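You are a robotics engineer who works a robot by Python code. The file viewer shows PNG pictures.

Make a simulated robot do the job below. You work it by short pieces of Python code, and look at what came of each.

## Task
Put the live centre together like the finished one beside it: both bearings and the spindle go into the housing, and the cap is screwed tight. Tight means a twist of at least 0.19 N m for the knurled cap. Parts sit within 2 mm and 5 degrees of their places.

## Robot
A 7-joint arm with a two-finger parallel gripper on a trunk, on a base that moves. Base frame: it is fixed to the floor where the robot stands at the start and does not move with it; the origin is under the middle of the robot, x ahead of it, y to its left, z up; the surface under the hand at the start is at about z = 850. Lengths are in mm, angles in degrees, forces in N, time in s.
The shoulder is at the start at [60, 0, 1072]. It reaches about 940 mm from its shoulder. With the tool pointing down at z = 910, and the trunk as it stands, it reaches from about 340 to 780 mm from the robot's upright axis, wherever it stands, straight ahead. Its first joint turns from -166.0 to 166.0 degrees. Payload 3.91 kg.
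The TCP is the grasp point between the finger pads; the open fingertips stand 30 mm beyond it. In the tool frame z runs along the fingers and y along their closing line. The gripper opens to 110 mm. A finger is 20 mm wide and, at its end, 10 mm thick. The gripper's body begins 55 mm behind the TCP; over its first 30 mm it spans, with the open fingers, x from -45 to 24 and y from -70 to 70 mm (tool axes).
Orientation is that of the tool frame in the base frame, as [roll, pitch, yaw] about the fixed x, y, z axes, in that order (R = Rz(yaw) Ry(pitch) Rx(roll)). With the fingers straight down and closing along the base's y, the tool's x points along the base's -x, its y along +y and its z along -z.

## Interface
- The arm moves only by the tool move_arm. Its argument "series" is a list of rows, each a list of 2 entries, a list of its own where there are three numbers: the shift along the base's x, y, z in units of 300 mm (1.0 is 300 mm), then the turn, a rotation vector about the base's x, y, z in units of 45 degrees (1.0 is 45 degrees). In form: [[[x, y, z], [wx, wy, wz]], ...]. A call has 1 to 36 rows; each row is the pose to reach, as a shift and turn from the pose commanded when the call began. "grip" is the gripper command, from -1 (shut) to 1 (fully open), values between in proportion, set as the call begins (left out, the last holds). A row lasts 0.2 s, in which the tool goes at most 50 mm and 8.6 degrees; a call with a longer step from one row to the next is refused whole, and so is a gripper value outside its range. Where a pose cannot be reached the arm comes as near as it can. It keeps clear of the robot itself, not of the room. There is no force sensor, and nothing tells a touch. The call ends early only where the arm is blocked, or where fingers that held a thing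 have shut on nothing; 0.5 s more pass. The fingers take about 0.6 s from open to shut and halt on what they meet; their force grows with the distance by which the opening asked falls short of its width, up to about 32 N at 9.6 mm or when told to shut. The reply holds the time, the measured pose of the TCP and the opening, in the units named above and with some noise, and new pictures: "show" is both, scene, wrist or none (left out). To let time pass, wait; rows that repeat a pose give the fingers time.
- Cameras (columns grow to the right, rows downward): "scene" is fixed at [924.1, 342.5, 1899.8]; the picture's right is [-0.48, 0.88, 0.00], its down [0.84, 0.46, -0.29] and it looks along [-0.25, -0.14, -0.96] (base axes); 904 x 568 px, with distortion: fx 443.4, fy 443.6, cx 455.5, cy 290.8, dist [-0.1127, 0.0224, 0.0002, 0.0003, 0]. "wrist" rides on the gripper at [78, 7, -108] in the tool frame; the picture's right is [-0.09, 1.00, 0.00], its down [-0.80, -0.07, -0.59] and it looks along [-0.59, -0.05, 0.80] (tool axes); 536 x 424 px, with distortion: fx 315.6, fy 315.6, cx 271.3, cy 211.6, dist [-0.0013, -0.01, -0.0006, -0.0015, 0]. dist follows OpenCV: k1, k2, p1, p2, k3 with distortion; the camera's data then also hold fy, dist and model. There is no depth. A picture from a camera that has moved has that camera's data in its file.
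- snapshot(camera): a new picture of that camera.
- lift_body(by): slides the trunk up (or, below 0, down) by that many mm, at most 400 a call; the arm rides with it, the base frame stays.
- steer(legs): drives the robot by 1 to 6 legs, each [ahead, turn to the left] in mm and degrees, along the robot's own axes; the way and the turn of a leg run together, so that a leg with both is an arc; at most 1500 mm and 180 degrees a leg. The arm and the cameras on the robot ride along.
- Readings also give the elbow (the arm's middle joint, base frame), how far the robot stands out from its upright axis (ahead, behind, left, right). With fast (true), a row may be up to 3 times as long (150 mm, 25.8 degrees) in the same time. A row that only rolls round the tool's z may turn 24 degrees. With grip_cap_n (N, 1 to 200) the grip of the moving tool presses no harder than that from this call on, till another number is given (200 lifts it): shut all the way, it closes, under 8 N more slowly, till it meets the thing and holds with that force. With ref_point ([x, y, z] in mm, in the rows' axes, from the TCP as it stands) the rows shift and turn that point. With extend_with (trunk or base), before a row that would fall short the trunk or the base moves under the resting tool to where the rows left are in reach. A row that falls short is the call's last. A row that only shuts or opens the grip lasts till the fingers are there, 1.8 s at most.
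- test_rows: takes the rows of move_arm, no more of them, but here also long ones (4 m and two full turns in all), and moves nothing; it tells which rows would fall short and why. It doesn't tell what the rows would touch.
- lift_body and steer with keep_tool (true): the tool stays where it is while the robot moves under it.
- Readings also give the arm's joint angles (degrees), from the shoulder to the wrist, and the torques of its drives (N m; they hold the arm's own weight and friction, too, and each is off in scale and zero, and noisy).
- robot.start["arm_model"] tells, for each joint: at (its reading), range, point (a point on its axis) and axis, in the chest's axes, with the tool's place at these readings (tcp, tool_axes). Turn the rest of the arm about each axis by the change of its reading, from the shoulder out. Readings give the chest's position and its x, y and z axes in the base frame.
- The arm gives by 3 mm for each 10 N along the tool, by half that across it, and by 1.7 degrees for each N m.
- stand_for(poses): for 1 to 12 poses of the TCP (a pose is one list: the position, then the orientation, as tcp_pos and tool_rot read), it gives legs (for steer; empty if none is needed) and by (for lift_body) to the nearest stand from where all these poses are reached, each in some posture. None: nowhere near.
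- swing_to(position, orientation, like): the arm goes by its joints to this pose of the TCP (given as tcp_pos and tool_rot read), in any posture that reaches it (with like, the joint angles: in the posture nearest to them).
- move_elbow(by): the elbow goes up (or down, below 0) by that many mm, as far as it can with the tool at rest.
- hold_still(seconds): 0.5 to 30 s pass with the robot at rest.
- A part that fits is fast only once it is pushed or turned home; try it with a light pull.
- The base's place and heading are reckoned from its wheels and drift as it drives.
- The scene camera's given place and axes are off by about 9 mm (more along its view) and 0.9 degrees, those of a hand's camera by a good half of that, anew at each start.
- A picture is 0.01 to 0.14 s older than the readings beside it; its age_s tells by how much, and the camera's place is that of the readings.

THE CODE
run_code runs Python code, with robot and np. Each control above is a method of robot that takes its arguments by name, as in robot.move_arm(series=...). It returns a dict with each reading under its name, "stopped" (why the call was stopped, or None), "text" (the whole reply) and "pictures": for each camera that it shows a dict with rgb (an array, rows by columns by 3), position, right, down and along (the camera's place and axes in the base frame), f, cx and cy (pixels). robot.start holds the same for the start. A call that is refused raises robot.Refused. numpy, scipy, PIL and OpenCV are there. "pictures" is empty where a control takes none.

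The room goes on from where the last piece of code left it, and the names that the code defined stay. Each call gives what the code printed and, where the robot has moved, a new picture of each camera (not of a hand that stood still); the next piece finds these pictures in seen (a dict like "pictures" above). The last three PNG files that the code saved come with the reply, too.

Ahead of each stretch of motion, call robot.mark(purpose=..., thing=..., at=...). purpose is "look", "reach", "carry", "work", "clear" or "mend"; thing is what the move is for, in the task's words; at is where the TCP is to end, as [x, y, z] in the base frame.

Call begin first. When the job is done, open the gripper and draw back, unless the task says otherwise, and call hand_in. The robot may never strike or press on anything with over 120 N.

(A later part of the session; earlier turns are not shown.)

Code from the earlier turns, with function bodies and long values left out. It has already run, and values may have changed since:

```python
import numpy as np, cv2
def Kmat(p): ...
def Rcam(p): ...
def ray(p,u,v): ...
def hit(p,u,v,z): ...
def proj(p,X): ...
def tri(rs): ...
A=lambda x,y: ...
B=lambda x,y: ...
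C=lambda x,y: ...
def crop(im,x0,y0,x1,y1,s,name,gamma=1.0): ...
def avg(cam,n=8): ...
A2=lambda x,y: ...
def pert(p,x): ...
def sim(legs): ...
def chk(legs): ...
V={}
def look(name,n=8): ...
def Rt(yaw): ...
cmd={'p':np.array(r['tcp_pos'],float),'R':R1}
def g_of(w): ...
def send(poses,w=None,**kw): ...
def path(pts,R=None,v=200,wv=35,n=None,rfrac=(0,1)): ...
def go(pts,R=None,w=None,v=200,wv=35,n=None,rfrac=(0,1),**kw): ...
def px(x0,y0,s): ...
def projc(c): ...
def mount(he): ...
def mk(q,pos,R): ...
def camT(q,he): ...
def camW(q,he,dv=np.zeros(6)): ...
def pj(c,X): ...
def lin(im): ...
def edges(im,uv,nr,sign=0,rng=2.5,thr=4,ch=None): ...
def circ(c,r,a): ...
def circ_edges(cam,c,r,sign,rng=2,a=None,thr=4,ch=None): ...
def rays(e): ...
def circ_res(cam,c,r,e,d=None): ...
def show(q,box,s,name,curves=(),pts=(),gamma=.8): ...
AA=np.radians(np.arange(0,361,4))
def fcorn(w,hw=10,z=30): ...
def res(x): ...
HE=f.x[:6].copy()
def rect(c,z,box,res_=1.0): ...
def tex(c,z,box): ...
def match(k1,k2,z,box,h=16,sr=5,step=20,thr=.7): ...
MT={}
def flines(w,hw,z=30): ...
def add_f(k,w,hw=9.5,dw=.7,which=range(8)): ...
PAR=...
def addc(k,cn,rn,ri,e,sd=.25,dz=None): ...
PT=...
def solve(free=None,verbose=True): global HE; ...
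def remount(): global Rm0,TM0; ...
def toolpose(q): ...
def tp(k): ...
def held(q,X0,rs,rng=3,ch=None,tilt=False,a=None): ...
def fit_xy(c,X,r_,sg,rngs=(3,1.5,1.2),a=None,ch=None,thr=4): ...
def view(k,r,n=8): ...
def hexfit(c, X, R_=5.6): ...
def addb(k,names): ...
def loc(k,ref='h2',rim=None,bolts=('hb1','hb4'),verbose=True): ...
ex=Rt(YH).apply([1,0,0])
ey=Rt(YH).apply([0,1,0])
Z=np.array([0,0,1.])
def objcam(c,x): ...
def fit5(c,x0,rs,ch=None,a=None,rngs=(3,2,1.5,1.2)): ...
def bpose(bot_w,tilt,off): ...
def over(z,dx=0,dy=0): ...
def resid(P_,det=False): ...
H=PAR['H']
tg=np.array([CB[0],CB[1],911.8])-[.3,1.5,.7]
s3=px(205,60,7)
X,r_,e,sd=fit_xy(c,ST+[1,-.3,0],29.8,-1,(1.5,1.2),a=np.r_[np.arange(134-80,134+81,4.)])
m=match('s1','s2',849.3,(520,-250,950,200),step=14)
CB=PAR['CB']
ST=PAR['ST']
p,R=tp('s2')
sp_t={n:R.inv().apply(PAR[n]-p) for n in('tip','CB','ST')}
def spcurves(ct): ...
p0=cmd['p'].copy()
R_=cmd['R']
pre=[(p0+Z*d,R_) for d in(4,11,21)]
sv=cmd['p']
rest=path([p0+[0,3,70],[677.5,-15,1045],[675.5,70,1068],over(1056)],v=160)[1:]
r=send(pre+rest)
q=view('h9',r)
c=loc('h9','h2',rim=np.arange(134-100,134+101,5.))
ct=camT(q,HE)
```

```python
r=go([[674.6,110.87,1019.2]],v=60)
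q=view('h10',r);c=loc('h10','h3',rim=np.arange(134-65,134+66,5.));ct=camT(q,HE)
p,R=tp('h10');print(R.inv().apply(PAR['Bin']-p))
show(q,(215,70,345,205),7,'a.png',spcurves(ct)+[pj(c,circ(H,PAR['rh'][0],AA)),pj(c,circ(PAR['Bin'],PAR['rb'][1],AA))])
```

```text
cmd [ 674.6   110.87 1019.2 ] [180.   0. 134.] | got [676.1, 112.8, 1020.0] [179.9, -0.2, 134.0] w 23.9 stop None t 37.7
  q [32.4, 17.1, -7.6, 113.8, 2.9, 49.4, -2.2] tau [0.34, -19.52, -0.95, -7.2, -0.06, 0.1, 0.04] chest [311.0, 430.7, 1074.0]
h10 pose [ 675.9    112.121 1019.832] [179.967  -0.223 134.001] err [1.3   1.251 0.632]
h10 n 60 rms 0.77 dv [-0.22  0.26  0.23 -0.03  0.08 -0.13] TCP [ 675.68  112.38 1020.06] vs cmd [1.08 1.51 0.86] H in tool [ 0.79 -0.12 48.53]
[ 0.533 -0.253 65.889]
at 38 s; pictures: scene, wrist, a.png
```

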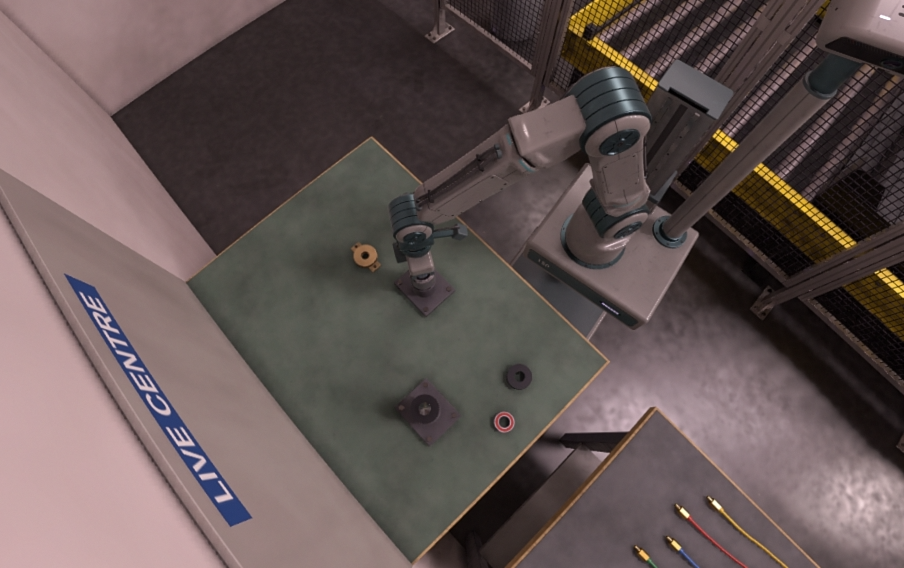

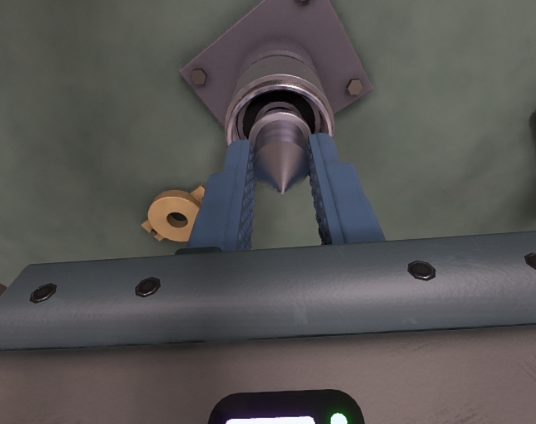

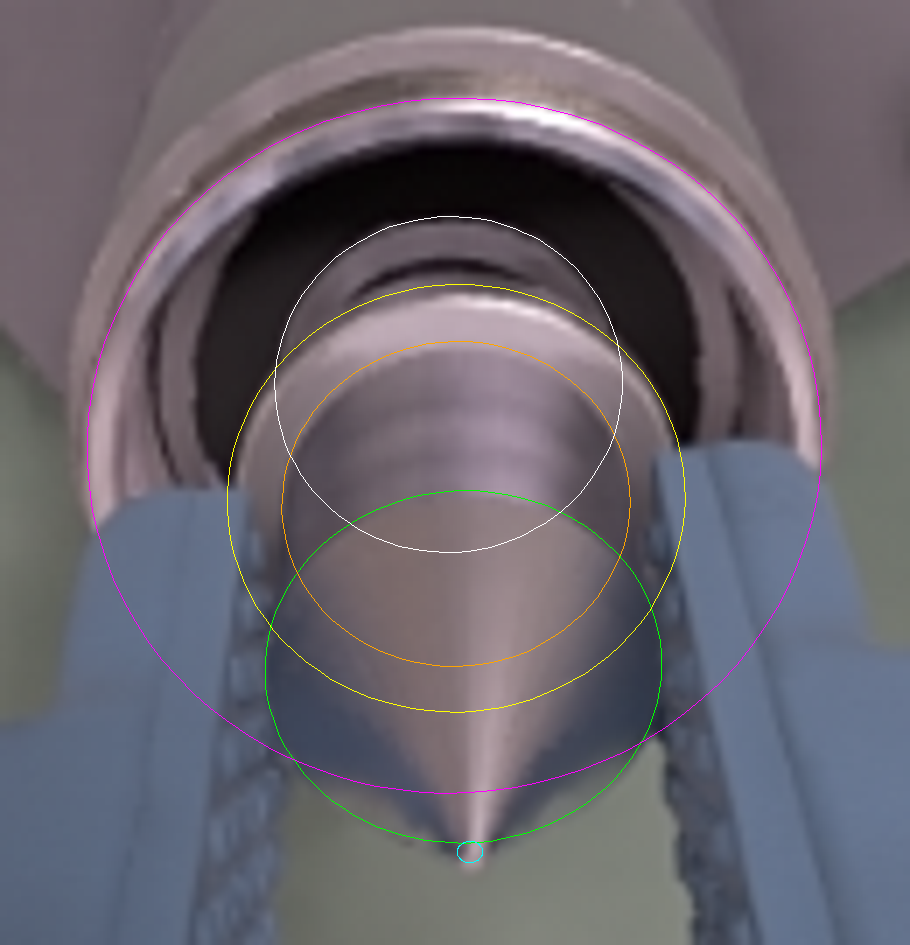

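```python
p0=cmd['p']+.25*ex-.15*ey
r=send([(p0-Z*d,cmd['R']) for d in(1.5,3,4.5,6.2,8)])
q=view('h11',r,4);c=loc('h11','h3');p,R=tp('h11')
if p[2]-cmd['p'][2]<2.2:
    r=send([(p0-Z*d,cmd['R']) for d in(10.5,13,15.5,17.5,18.7)])
    q=view('h12',r);c=loc('h12','h3')
show(q,(215,70,345,205),7,'a.png',spcurves(ct)+[pj(c,circ(H,PAR['rh'][0],AA)),pj(c,circ(PAR['Bin'],PAR['rb'][1],AA))])
```

```text
cmd [ 674.318  110.946 1011.2  ] [180.   0. 134.] | got [675.2, 112.4, 1011.8] [179.9, -0.2, 134.0] w 23.9 stop None t 38.9
  q [32.4, 17.7, -7.6, 114.5, 3.0, 48.2, -2.3] tau [0.56, -19.22, -0.7, -6.95, 0.05, -0.02, -0.04] chest [310.9, 430.8, 1074.0]
h11 pose [ 674.632  112.559 1012.314] [-180.      -0.214  133.964] err [0.314 1.613 1.114]
h11 n 52 rms 0.7 dv [ 0.36  0.58 -0.26 -0.01  0.01 -0.01] TCP [ 674.99  113.14 1012.05] vs cmd [0.67 2.19 0.85] H in tool [-0.17 -0.18 40.52]
cmd [ 674.318  110.946 1000.5  ] [180.   0. 134.] | got [675.6, 112.7, 1004.0] [179.9, -0.1, 134.0] w 23.9 stop None t 40.1
  q [32.5, 18.5, -7.6, 114.9, 3.2, 47.0, -2.4] tau [0.39, -14.05, -0.83, -5.11, -0.02, -0.27, -0.03] chest [310.5, 431.1, 1074.2]
h12 pose [ 675.848  113.075 1004.961] [179.98   -0.143 133.971] err [1.529 2.129 4.461]
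h12 n 53 rms 1.02 dv [-0.62  0.18  0.04 -0.03  0.18 -0.1 ] TCP [ 675.23  113.25 1005.  ] vs cmd [0.91 2.31 4.5 ] H in tool [-0.08 -0.37 33.48]
at 40 s; pictures: scene, wrist, a.png
```

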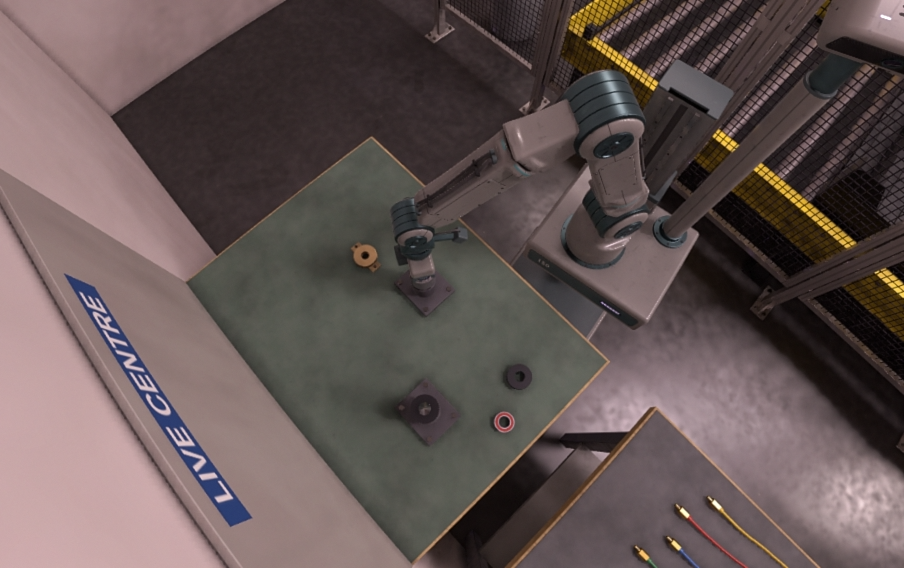

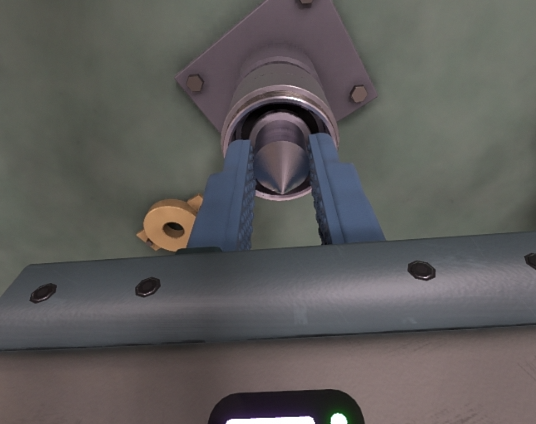

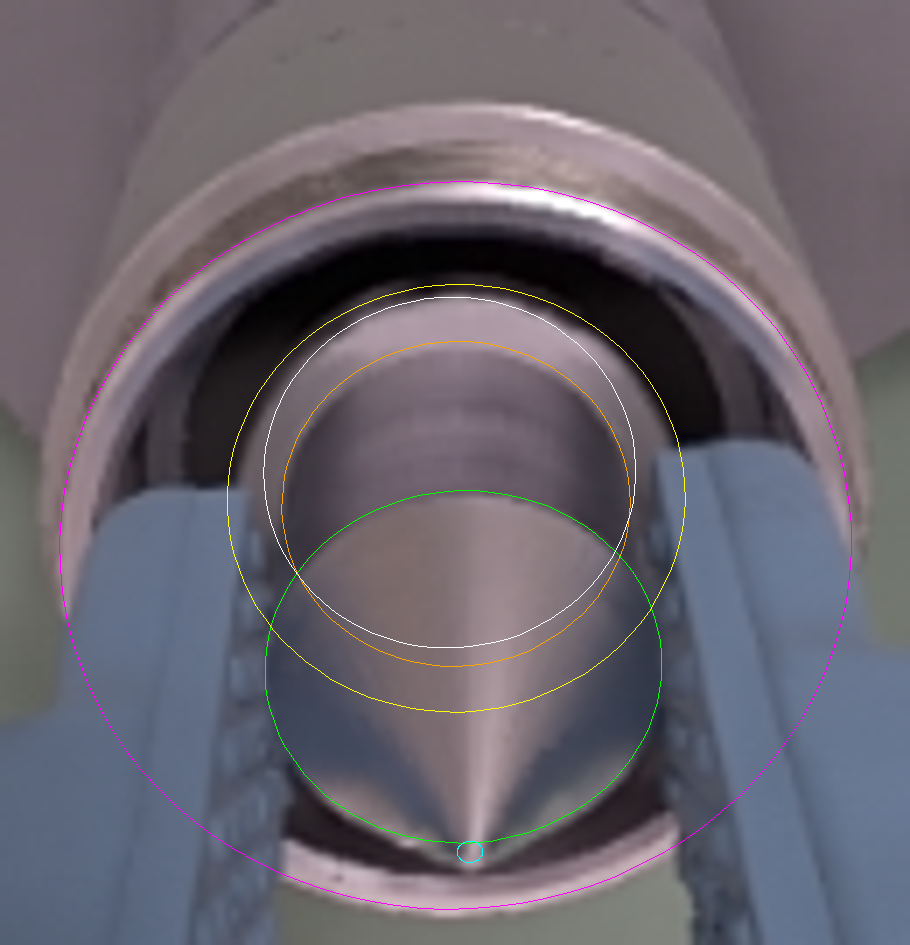

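```python
robot.mark(purpose="clear",thing="spindle",at=[675,113,1050])
p0=cmd['p'].copy();R_=cmd['R']
r=send([(p0+3*Z,R_)])
r=send([(p0+3.5*Z,R_),(p0+3.5*Z,R_),(p0+12*Z,R_),(p0+32*Z,R_),(p0+48*Z,R_)],w=62)
q=view('h13',r);c=loc('h13','h2',rim=np.arange(0,360,6.))
show(q,(215,55,345,175),8,'a.png',[pj(c,circ(H,PAR['rh'][0],AA)),pj(c,circ([H[0],H[1],985],12.38,AA)),pj(c,circ([H[0],H[1],1005.1],.7,AA))])
RD=PAR['red']
robot.mark(purpose="reach",thing="red (large-bore) bearing",at=[865,441,885])
r=go([[705,175,1056],[800,360,1015],[RD[0]-6,RD[1]-4,950]],v=200)
q=view('r1',r);c=camW(q,HE)
show(q,(215,70,345,190),8,'b.png',[pj(c,circ(RD,PAR['rr'][0],AA)),pj(c,circ(RD,PAR['rr'][1],AA))])
```

```text
cmd [ 674.318  110.946 1003.5  ] [180.   0. 134.] | got [675.7, 112.5, 1004.1] [179.9, -0.3, 134.0] w 23.9 stop None t 40.5
  q [32.5, 18.5, -7.6, 114.7, 3.2, 47.3, -2.5] tau [0.64, -18.51, -1.03, -7.65, -0.04, -0.42, -0.03] chest [310.8, 430.9, 1073.9]
cmd [ 674.318  110.946 1048.5  ] [180.   0. 134.] | got [677.1, 113.5, 1049.0] [-180.0, -0.1, 134.0] w 62.1 stop None t 42.3
  q [31.9, 14.7, -8.0, 111.7, 2.4, 53.8, -1.6] tau [0.43, -17.27, -0.75, -7.02, -0.02, 0.08, -0.04] chest [310.9, 430.7, 1074.0]
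h13 pose [ 676.349  113.    1048.542] [179.993  -0.129 133.964] err [2.031 2.054 0.042]
h13 n 48 rms 0.54 dv [ 0.48 -0.03 -0.38 -0.03 -0.02  0.03] TCP [ 676.83  112.97 1048.16] vs cmd [ 2.51  2.02 -0.34] H in tool [ 1.26 -1.4  76.63]
cmd [858.652 437.059 950.   ] [180.   0. 134.] | got [860.2, 438.5, 951.5] [-179.8, -0.1, 133.9] w 62.1 stop None t 45.0
  q [-3.5, 29.8, 6.3, 106.6, -4.5, 44.1, 51.6] tau [0.56, -23.73, 0.05, -5.99, 0.04, 0.01, -0.04] chest [311.1, 430.9, 1073.6]
r1 pose [860.071 438.329 951.476] [-179.868   -0.164  133.948] err [1.419 1.27  1.476]
at 45 s; pictures: scene, wrist, a.png, b.png
```

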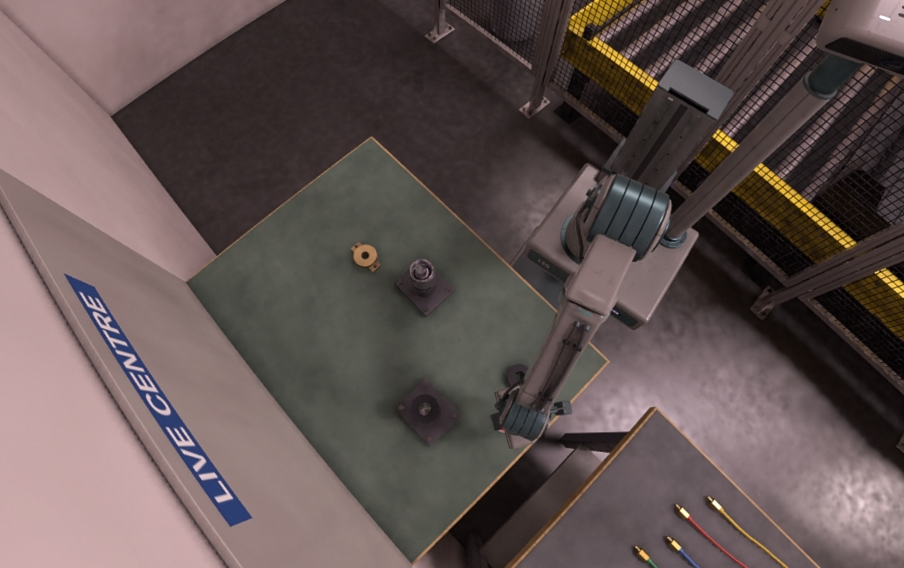

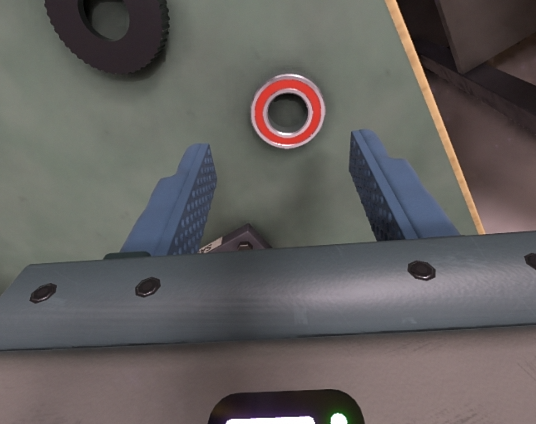

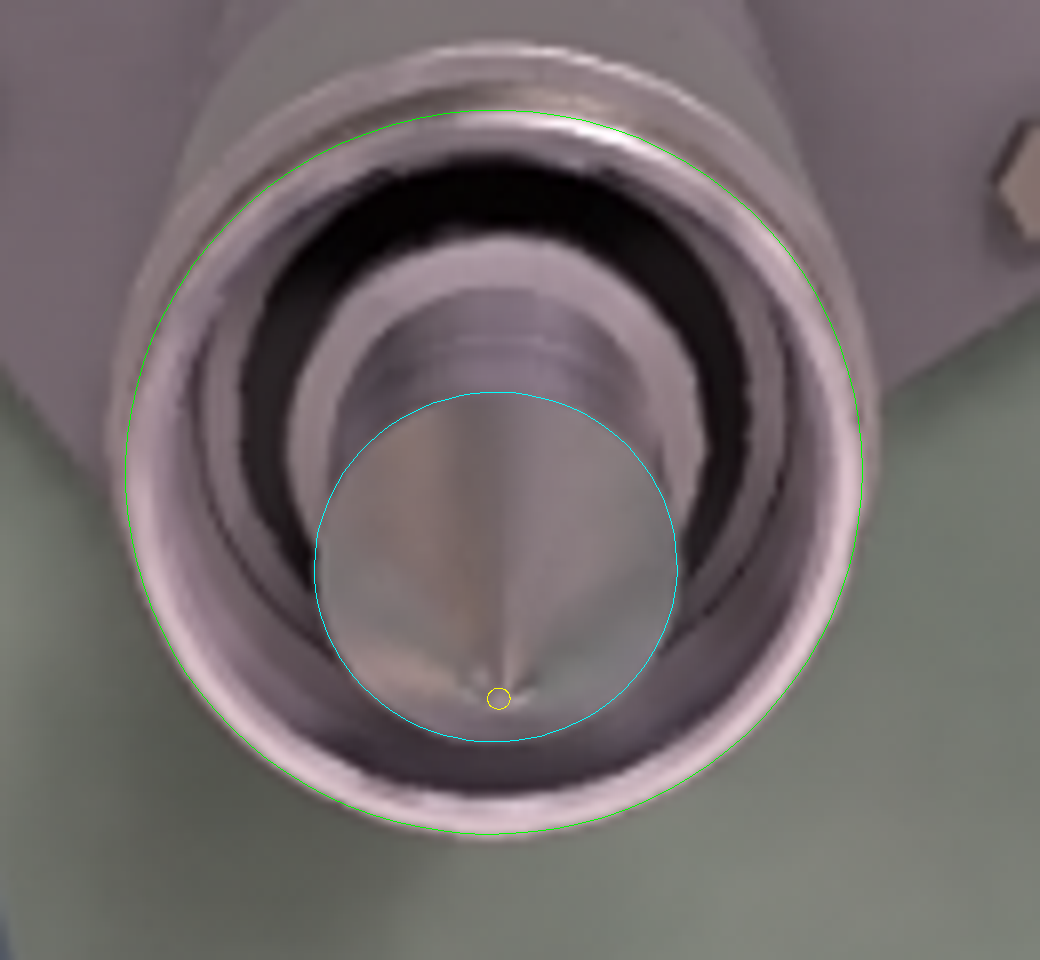

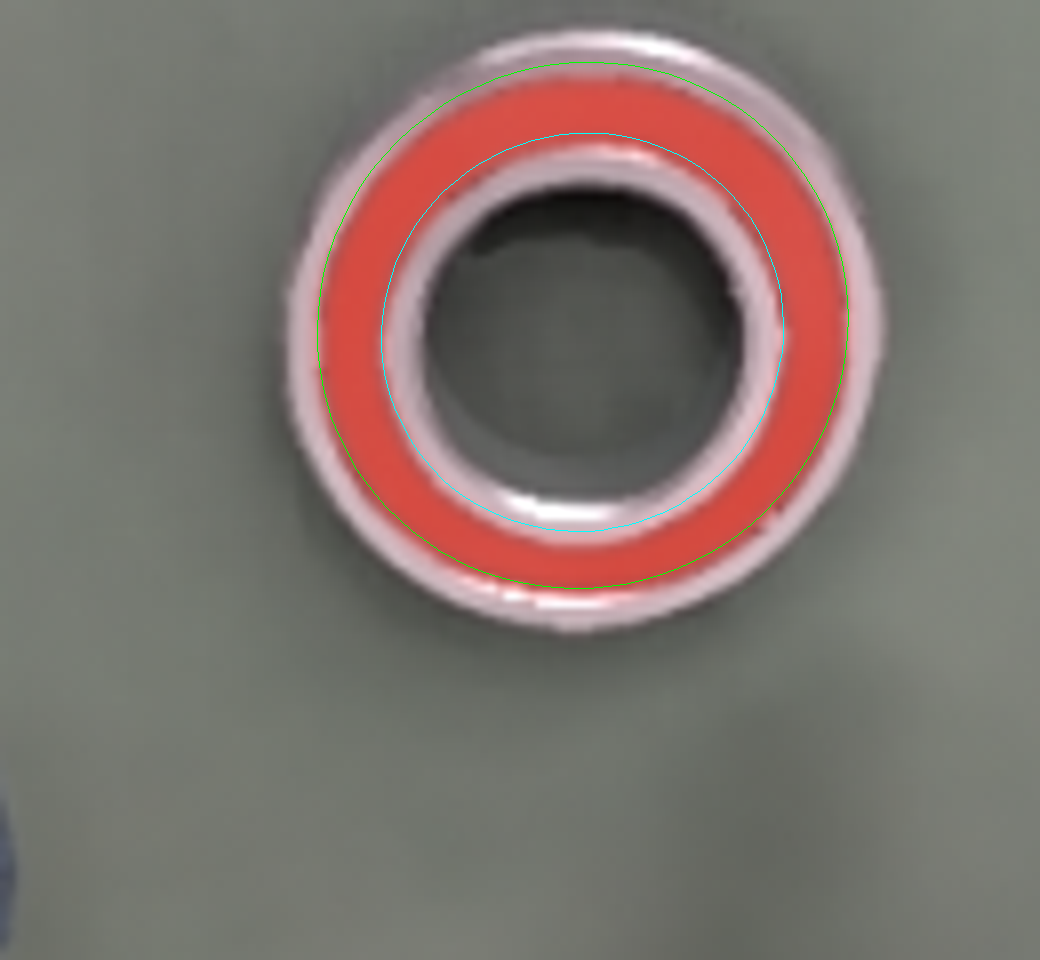

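```python
GB=[0,.5,.5]
for i,sg in((0,1),(1,-1)):
    X,r_,e,sd=fit_xy(c,RD+[.5,-.5,0],PAR['rr'][i],sg,(1.5,1.2),ch=GB);addc('r1','red','rr',i,e,.4)
for a in('v1','v2'):
    m=match(a,'r1',849.3,(720,250,1050,560),step=14);print(len(m))
    if len(m):MT[a,'r1']=(m,rays(m[:,:2]))
solve(['r1','red','rr'],False);RD=PAR['red'];p,R=tp('r1');e_=p-cmd['p'];print(e_)
tg=np.array([RD[0],RD[1],884.3])-.5*(e_+[.8,1.5,1.1])
r=go([tg+[-.7,-.4,28],tg],v=90)
q=view('r2',r);ct=camT(q,HE);RR=[(PAR['rr'][0],1),(PAR['rr'][1],-1)]
print(held(q,[0,0,23.5],RR,ch=GB));o=fit5(ct,[0,0,23.5,0,0],RR,ch=GB);print(o);x=o[0]
show(q,(200,95,370,215),6,'a.png',[pj(ct,circ(x[:3]+[0,0,dz],rr,AA)) for dz in(0,12) for rr in(23.5,12.5)])
```

```text
26
1
r1 [-0.64  0.33  0.15 -0.01  0.02  0.04] +- [0.12 0.18 0.2  0.05 0.05 0.04]
red [864.4  440.93 861.3 ] +- [0.11 0.07 0.33]
rr [20.64 15.47] +- [0.05 0.04]
[0.784 1.597 1.623]
cmd [863.612 439.385 882.938] [180.   0. 134.] | got [865.2, 440.8, 882.8] [-179.9, -0.1, 133.9] w 62.1 stop None t 46.5
  q [-4.6, 37.5, 5.1, 107.0, -5.2, 35.8, 52.3] tau [0.14, -24.66, -0.23, -5.33, -0.06, -0.04, 0.06] chest [310.9, 430.9, 1073.6]
r2 pose [864.874 440.418 882.951] [-179.901   -0.114  133.941] err [1.261 1.033 0.013]
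(array([ 0.397,  0.439, 21.685]), np.float64(0.379018765973059), 120)
(array([ 0.215,  0.432, 22.123,  0.163, -1.117]), 0.34, 119)
at 47 s; pictures: scene, wrist, a.png
```

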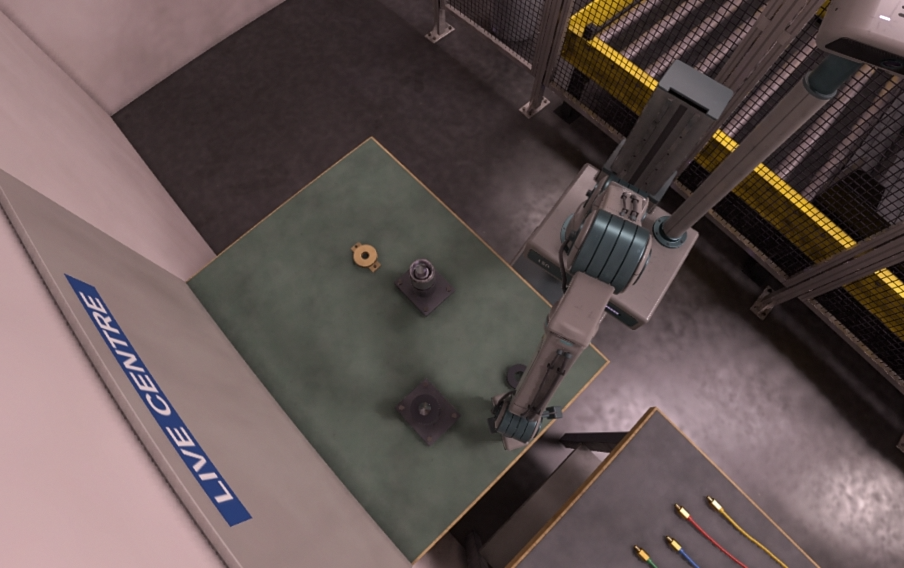

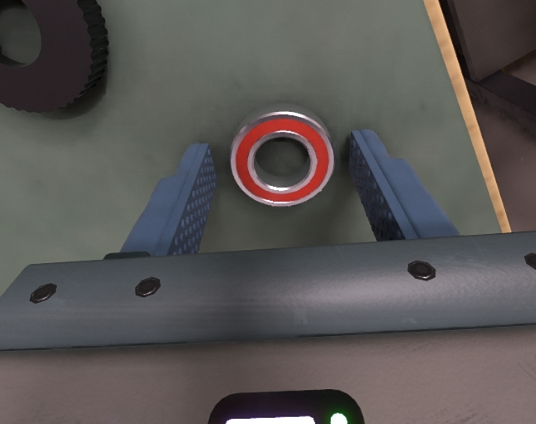

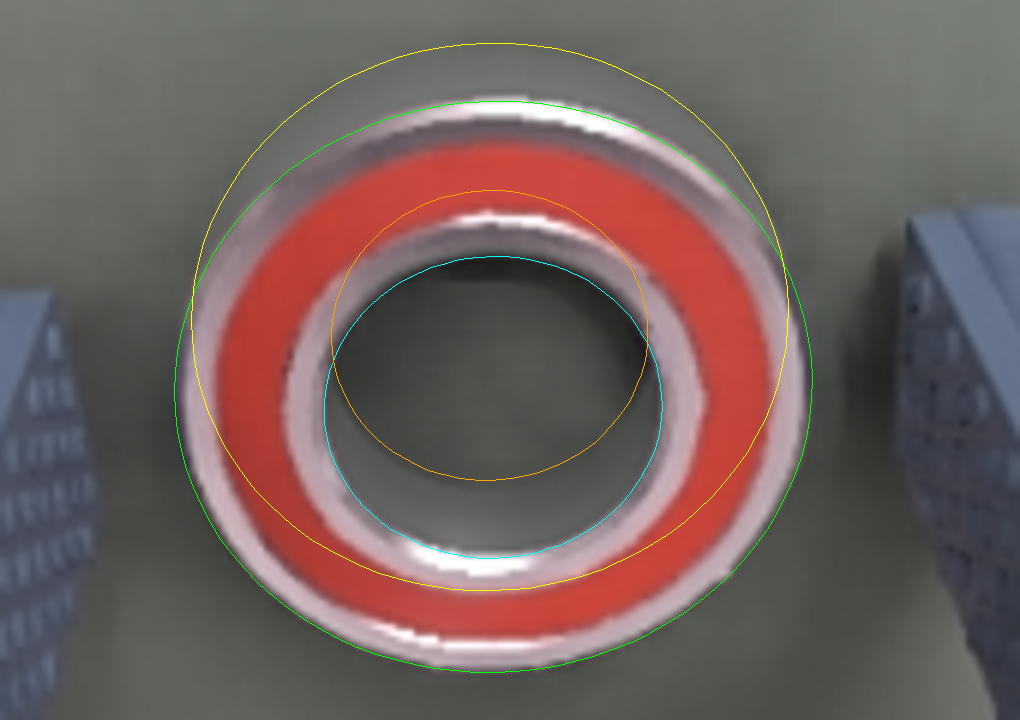

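```python
r=send([(cmd['p'],cmd['R'])],w=0)
q=look('g2',4);q['r']=r;remount();print(held(q,[.4,0,21.7],RR,ch=GB))
assert 44<r['gripper_width']<48
robot.mark(purpose="carry",thing="red bearing onto the spindle and into the housing",at=[675,113,1003])
p0=cmd['p'].copy()
r=go([p0+[-3,-5,45],[795,330,1025],[700,155,1072],[677,115,1066],[674.3,110.9,1046]],v=190)
q=view('h14',r);c=loc('h14','h2',rim=np.arange(134-75,134+76,5.));ct=camT(q,HE)
print(held(q,[.4,0,21.7],RR,ch=GB));o=fit5(ct,[.4,0,21.7,0,0],RR,ch=GB);print(o)
show(q,(205,55,355,215),6,'a.png',[pj(c,circ(H,PAR['rh'][0],AA)),pj(c,circ([H[0],H[1],985],12.38,AA)),pj(c,circ([H[0],H[1],1005.1],.7,AA))])
```

```text
cmd [863.612 439.385 882.938] [180.   0. 134.] | got [865.3, 440.9, 883.3] [-179.9, -0.1, 133.9] w 46.2 stop None t 47.5
  q [-4.6, 37.5, 5.1, 107.0, -5.2, 35.9, 52.3] tau [0.44, -24.54, 0.13, -5.59, 0.04, 0.05, -0.05] chest [310.9, 430.9, 1073.6]
(array([ 0.323, -0.03 , 22.353]), np.float64(0.43172799149283886), 120)
cmd [ 674.3  110.9 1046. ] [180.   0. 134.] | got [674.5, 112.7, 1047.4] [-179.9, -0.1, 133.9] w 46.2 stop None t 50.8
  q [32.1, 14.5, -7.9, 112.0, 2.4, 53.7, -1.8] tau [0.01, -18.44, -0.76, -7.08, -0.16, 0.13, 0.06] chest [310.7, 430.8, 1073.6]
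h14 pose [ 674.31   112.389 1048.221] [-179.932   -0.097  133.904] err [0.01  1.489 2.221]
h14 n 56 rms 0.64 dv [ 0.08  0.42 -0.75  0.06 -0.07  0.1 ] TCP [ 674.39  112.81 1047.48] vs cmd [0.09 1.91 1.48] H in tool [-0.32  0.44 75.95]
(array([ 0.207, -0.017, 22.483]), np.float64(0.4012802969131666), 120)
(array([-0.146, -0.042, 23.252,  0.01 , -1.515]), 0.35, 120)
at 51 s; pictures: scene, wrist, a.png
```

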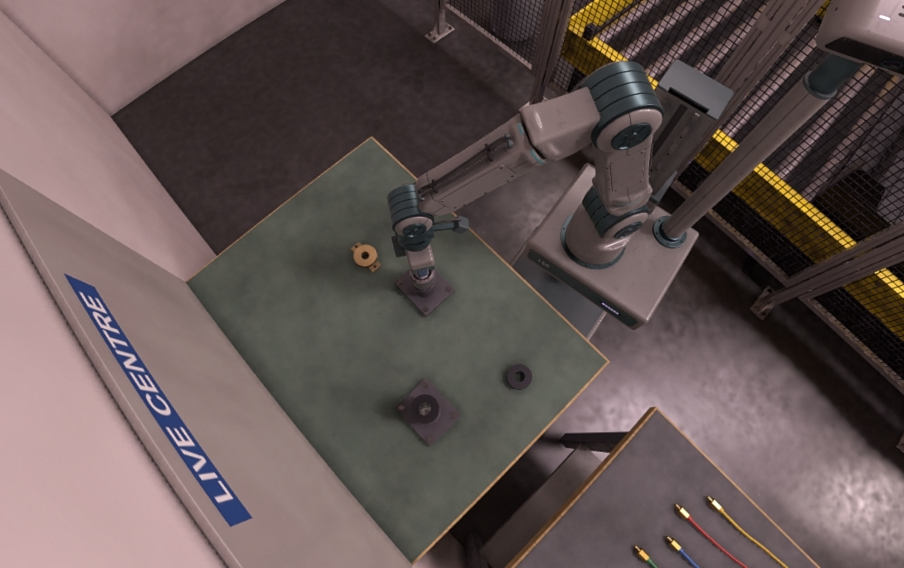

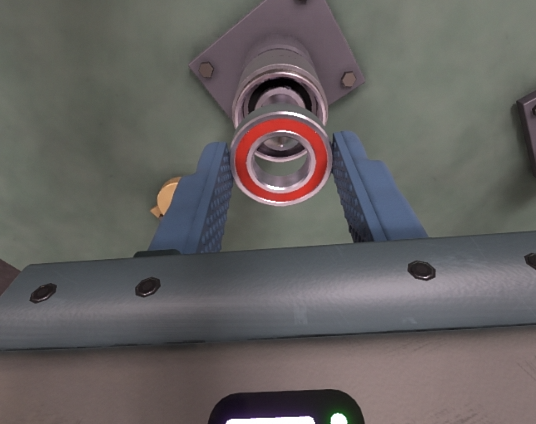

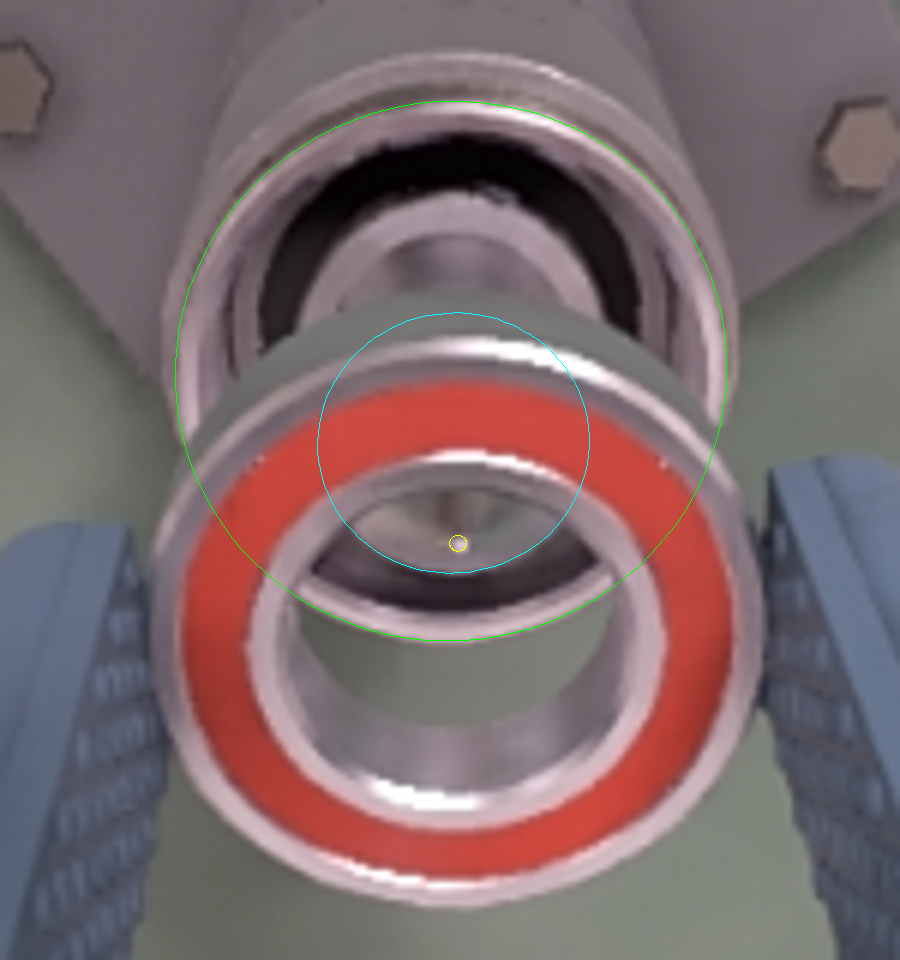

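```python
tg=cmd['p']-.45*ex-.1*ey;tg[2]=1020.7
r=go([tg],v=50)
q=view('h15',r);c=loc('h15','h3',rim=np.arange(134-65,134+66,5.));ct=camT(q,HE)
print(held(q,[.4,0,22],RR,ch=GB));o=fit5(ct,[.4,0,22,0,0],RR,ch=GB);print(o)
show(q,(205,55,355,215),6,'a.png',[pj(c,circ(H,PAR['rh'][0],AA)),pj(c,circ([H[0],H[1],985],12.38,AA)),pj(c,circ([H[0],H[1],1005.1],.7,AA))])
```

```text
cmd [ 674.541  110.507 1020.7  ] [180.   0. 134.] | got [676.2, 111.4, 1022.9] [-179.9, -0.1, 133.9] w 46.2 stop None t 52.0
  q [32.3, 16.9, -7.8, 113.5, 2.9, 49.8, -2.3] tau [0.33, -19.53, -0.84, -6.89, -0.08, 0.11, 0.03] chest [311.0, 430.6, 1073.6]
h15 pose [ 675.977  111.264 1022.694] [-179.939   -0.075  133.972] err [1.436 0.757 1.994]
h15 n 60 rms 0.58 dv [-0.23  0.16 -0.65  0.06  0.06 -0.01] TCP [ 675.75  111.43 1022.04] vs cmd [1.21 0.92 1.34] H in tool [ 1.6   0.51 50.51]
(array([ 0.187, -0.023, 22.513]), np.float64(0.4001933435443596), 120)
(array([-0.147, -0.043, 23.219,  0.024, -1.378]), 0.36, 120)
at 52 s; pictures: scene, wrist, a.png
```

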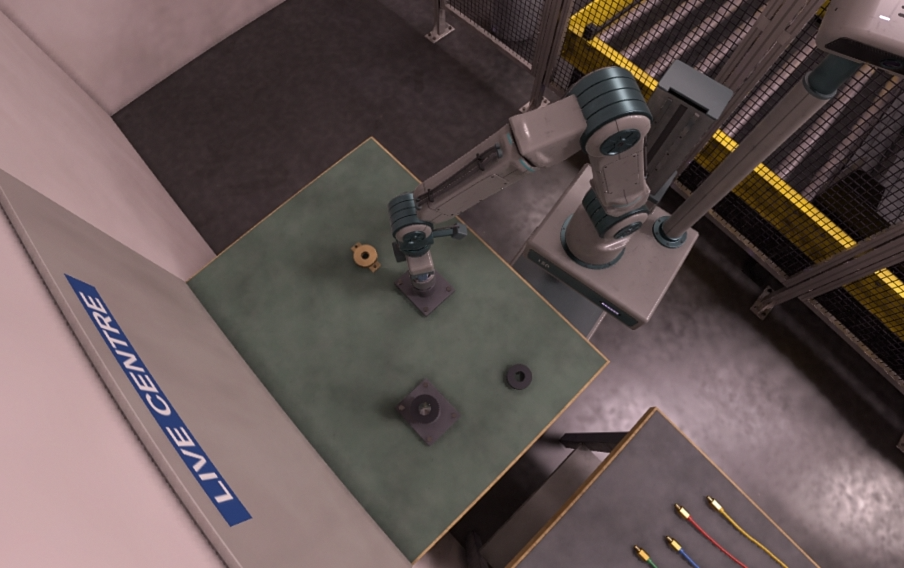

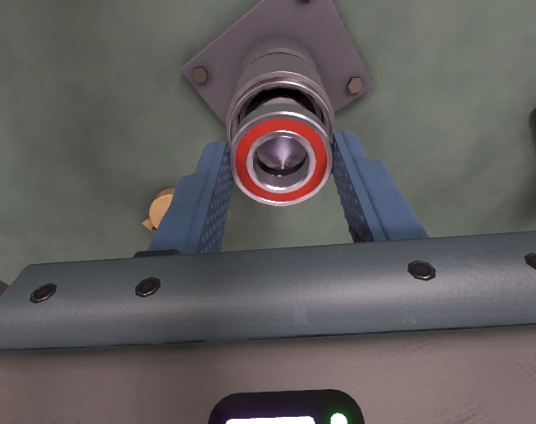

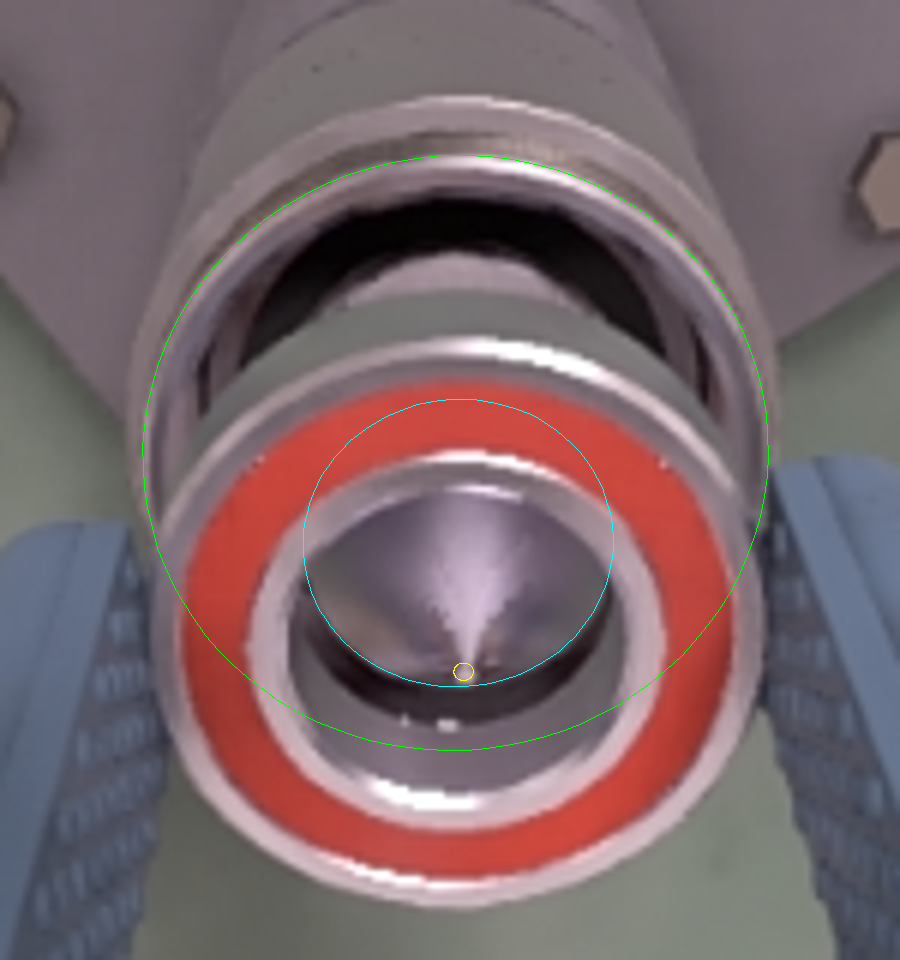

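```python
p0=cmd['p']+1.05*ex+.4*ey
r=send([(p0-Z*d,cmd['R']) for d in(.7,2.2,4,6,8)])
q=view('h16',r,4);c=loc('h16','h3');p,R=tp('h16');o=fit5(camT(q,HE),[.4,0,22,0,0],RR,ch=GB);print(o)
if p[2]-cmd['p'][2]<2.3 and abs(o[0][4]+1.2)<2.5:
    r=send([(p0-Z*d,cmd['R']) for d in(10.5,13,15.2,17.2,19)])
    q=view('h17',r);c=loc('h17','h3');o=fit5(camT(q,HE),[.4,0,22,0,0],RR,ch=GB);print(o)
show(q,(205,55,355,215),6,'a.png',[pj(c,circ(H,PAR['rh'][0],AA)),pj(c,circ([H[0],H[1],985],12.38,AA)),pj(c,circ([H[0],H[1],1005.1],.7,AA))])
```

```text
cmd [ 674.099  111.54  1012.7  ] [180.   0. 134.] | got [675.1, 113.4, 1014.4] [-179.9, -0.1, 133.9] w 46.2 stop None t 53.3
  q [32.2, 17.4, -7.8, 114.4, 3.0, 48.4, -2.2] tau [0.1, -19.39, -0.77, -6.45, 0.03, 0.15, 0.0] chest [310.9, 430.7, 1073.5]
h16 pose [ 675.278  113.101 1013.859] [-179.91    -0.087  133.942] err [1.179 1.561 1.159]
h16 n 45 rms 0.69 dv [-0.1   0.53 -0.13 -0.01  0.03  0.  ] TCP [ 675.18  113.63 1013.73] vs cmd [1.08 2.09 1.03] H in tool [-0.31 -0.59 42.2 ]
(array([-0.098, -0.051, 23.171, -0.082, -1.478]), 0.35, 120)
cmd [ 674.099  111.54  1001.7  ] [180.   0. 134.] | got [674.8, 113.4, 1003.7] [-180.0, -0.1, 133.9] w 46.2 stop None t 54.6
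  q [32.4, 18.4, -7.7, 115.0, 3.3, 46.9, -2.5] tau [0.61, -17.82, -0.62, -6.29, 0.05, -0.06, -0.03] chest [310.9, 430.8, 1073.6]
h17 pose [ 675.135  113.104 1004.123] [179.977  -0.107 133.949] err [1.036 1.564 2.423]
h17 n 50 rms 1.04 dv [-0.05  0.16  0.04 -0.03  0.13 -0.03] TCP [ 675.09  113.26 1004.16] vs cmd [0.99 1.72 2.46] H in tool [-0.14 -0.29 32.63]
(array([-0.078, -0.017, 23.096,  0.089, -1.397]), 0.33, 119)
at 55 s; pictures: scene, wrist, a.png
```

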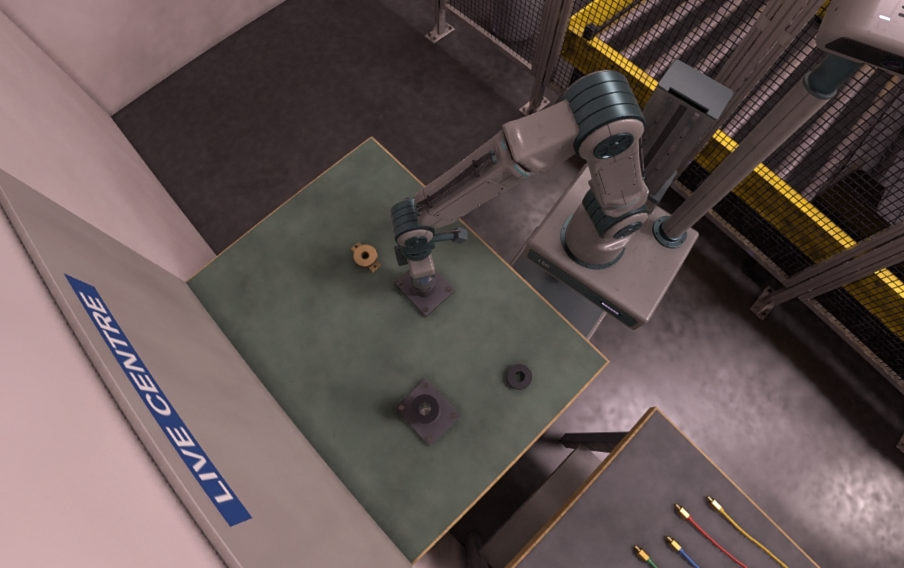

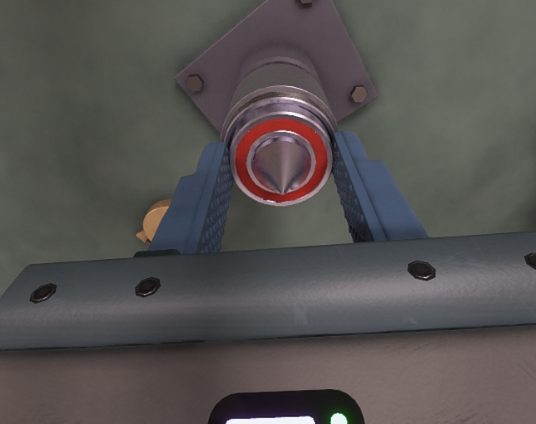

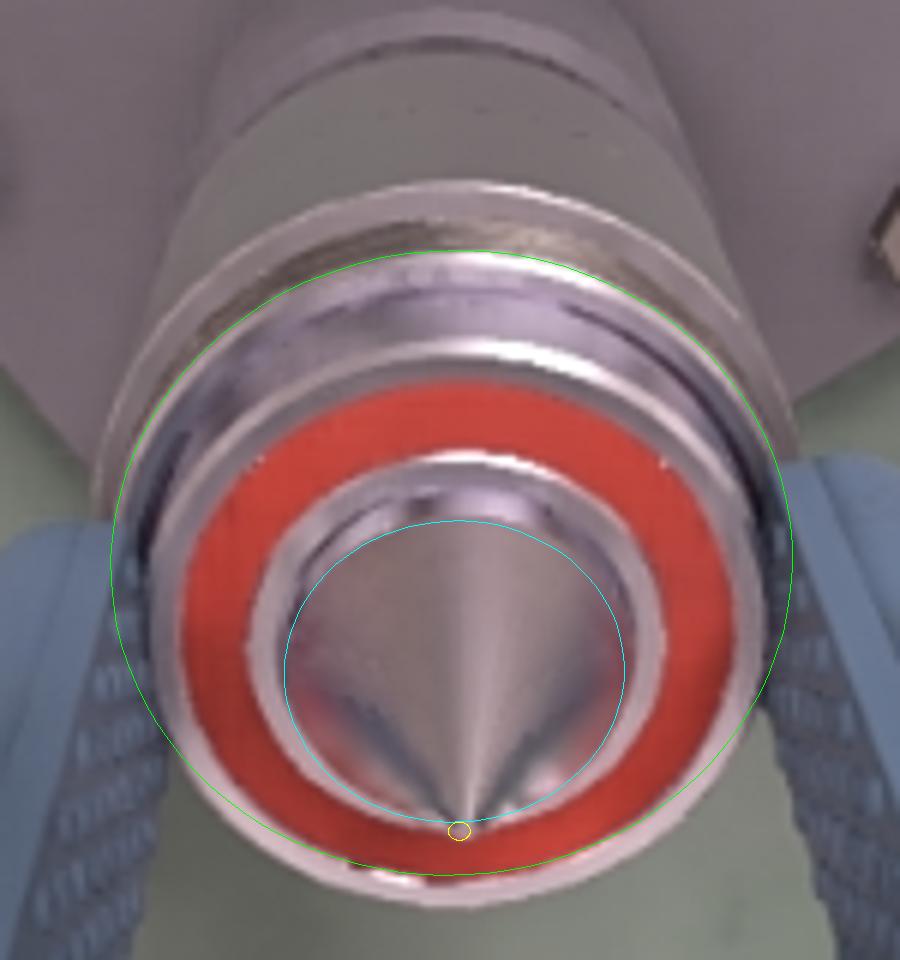

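```python
robot.mark(purpose="clear",thing="red bearing",at=[675,113,1045])
p0=cmd['p'].copy();R_=cmd['R']
r=send([(p0+1.2*Z,R_),(p0+1.8*Z,R_),(p0+10*Z,R_),(p0+28*Z,R_),(p0+42*Z,R_)],w=76)
q=view('h18',r);c=loc('h18','h2',rim=np.arange(0,360,6.))
aa=np.arange(134-130,134+131,5.)
o=fit5(c,[H[0],H[1],972,0,0],RR,ch=GB,a=aa);print(o,o[0][:3]-H)
show(q,(215,55,345,175),8,'a.png',[pj(c,circ(H,PAR['rh'][0],AA)),pj(c,circ([H[0],H[1],985],12.38,AA)),pj(c,circ([H[0],H[1],1005.1],.7,AA))])
```

```text
cmd [ 674.099  111.54  1043.7  ] [180.   0. 134.] | got [674.2, 113.8, 1045.2] [-180.0, -0.1, 133.9] w 76.3 stop None t 56.0
  q [31.9, 14.6, -8.1, 112.5, 2.5, 53.1, -1.9] tau [0.38, -17.25, -0.77, -7.37, -0.08, 0.18, 0.01] chest [311.0, 430.7, 1073.5]
h18 pose [ 673.73   113.519 1045.286] [-179.976   -0.088  133.944] err [-0.369  1.979  1.586]
h18 n 36 rms 0.54 dv [-0.05  0.42 -0.97  0.04 -0.06  0.04] TCP [ 673.68  113.94 1044.32] vs cmd [-0.42  2.4   0.62] H in tool [-1.6   0.13 72.78]
(array([674.838, 113.089, 972.269,  -0.858,  -0.831]), 0.28, 105) [-0.029  0.096  0.739]
at 56 s; pictures: scene, wrist, a.png
```

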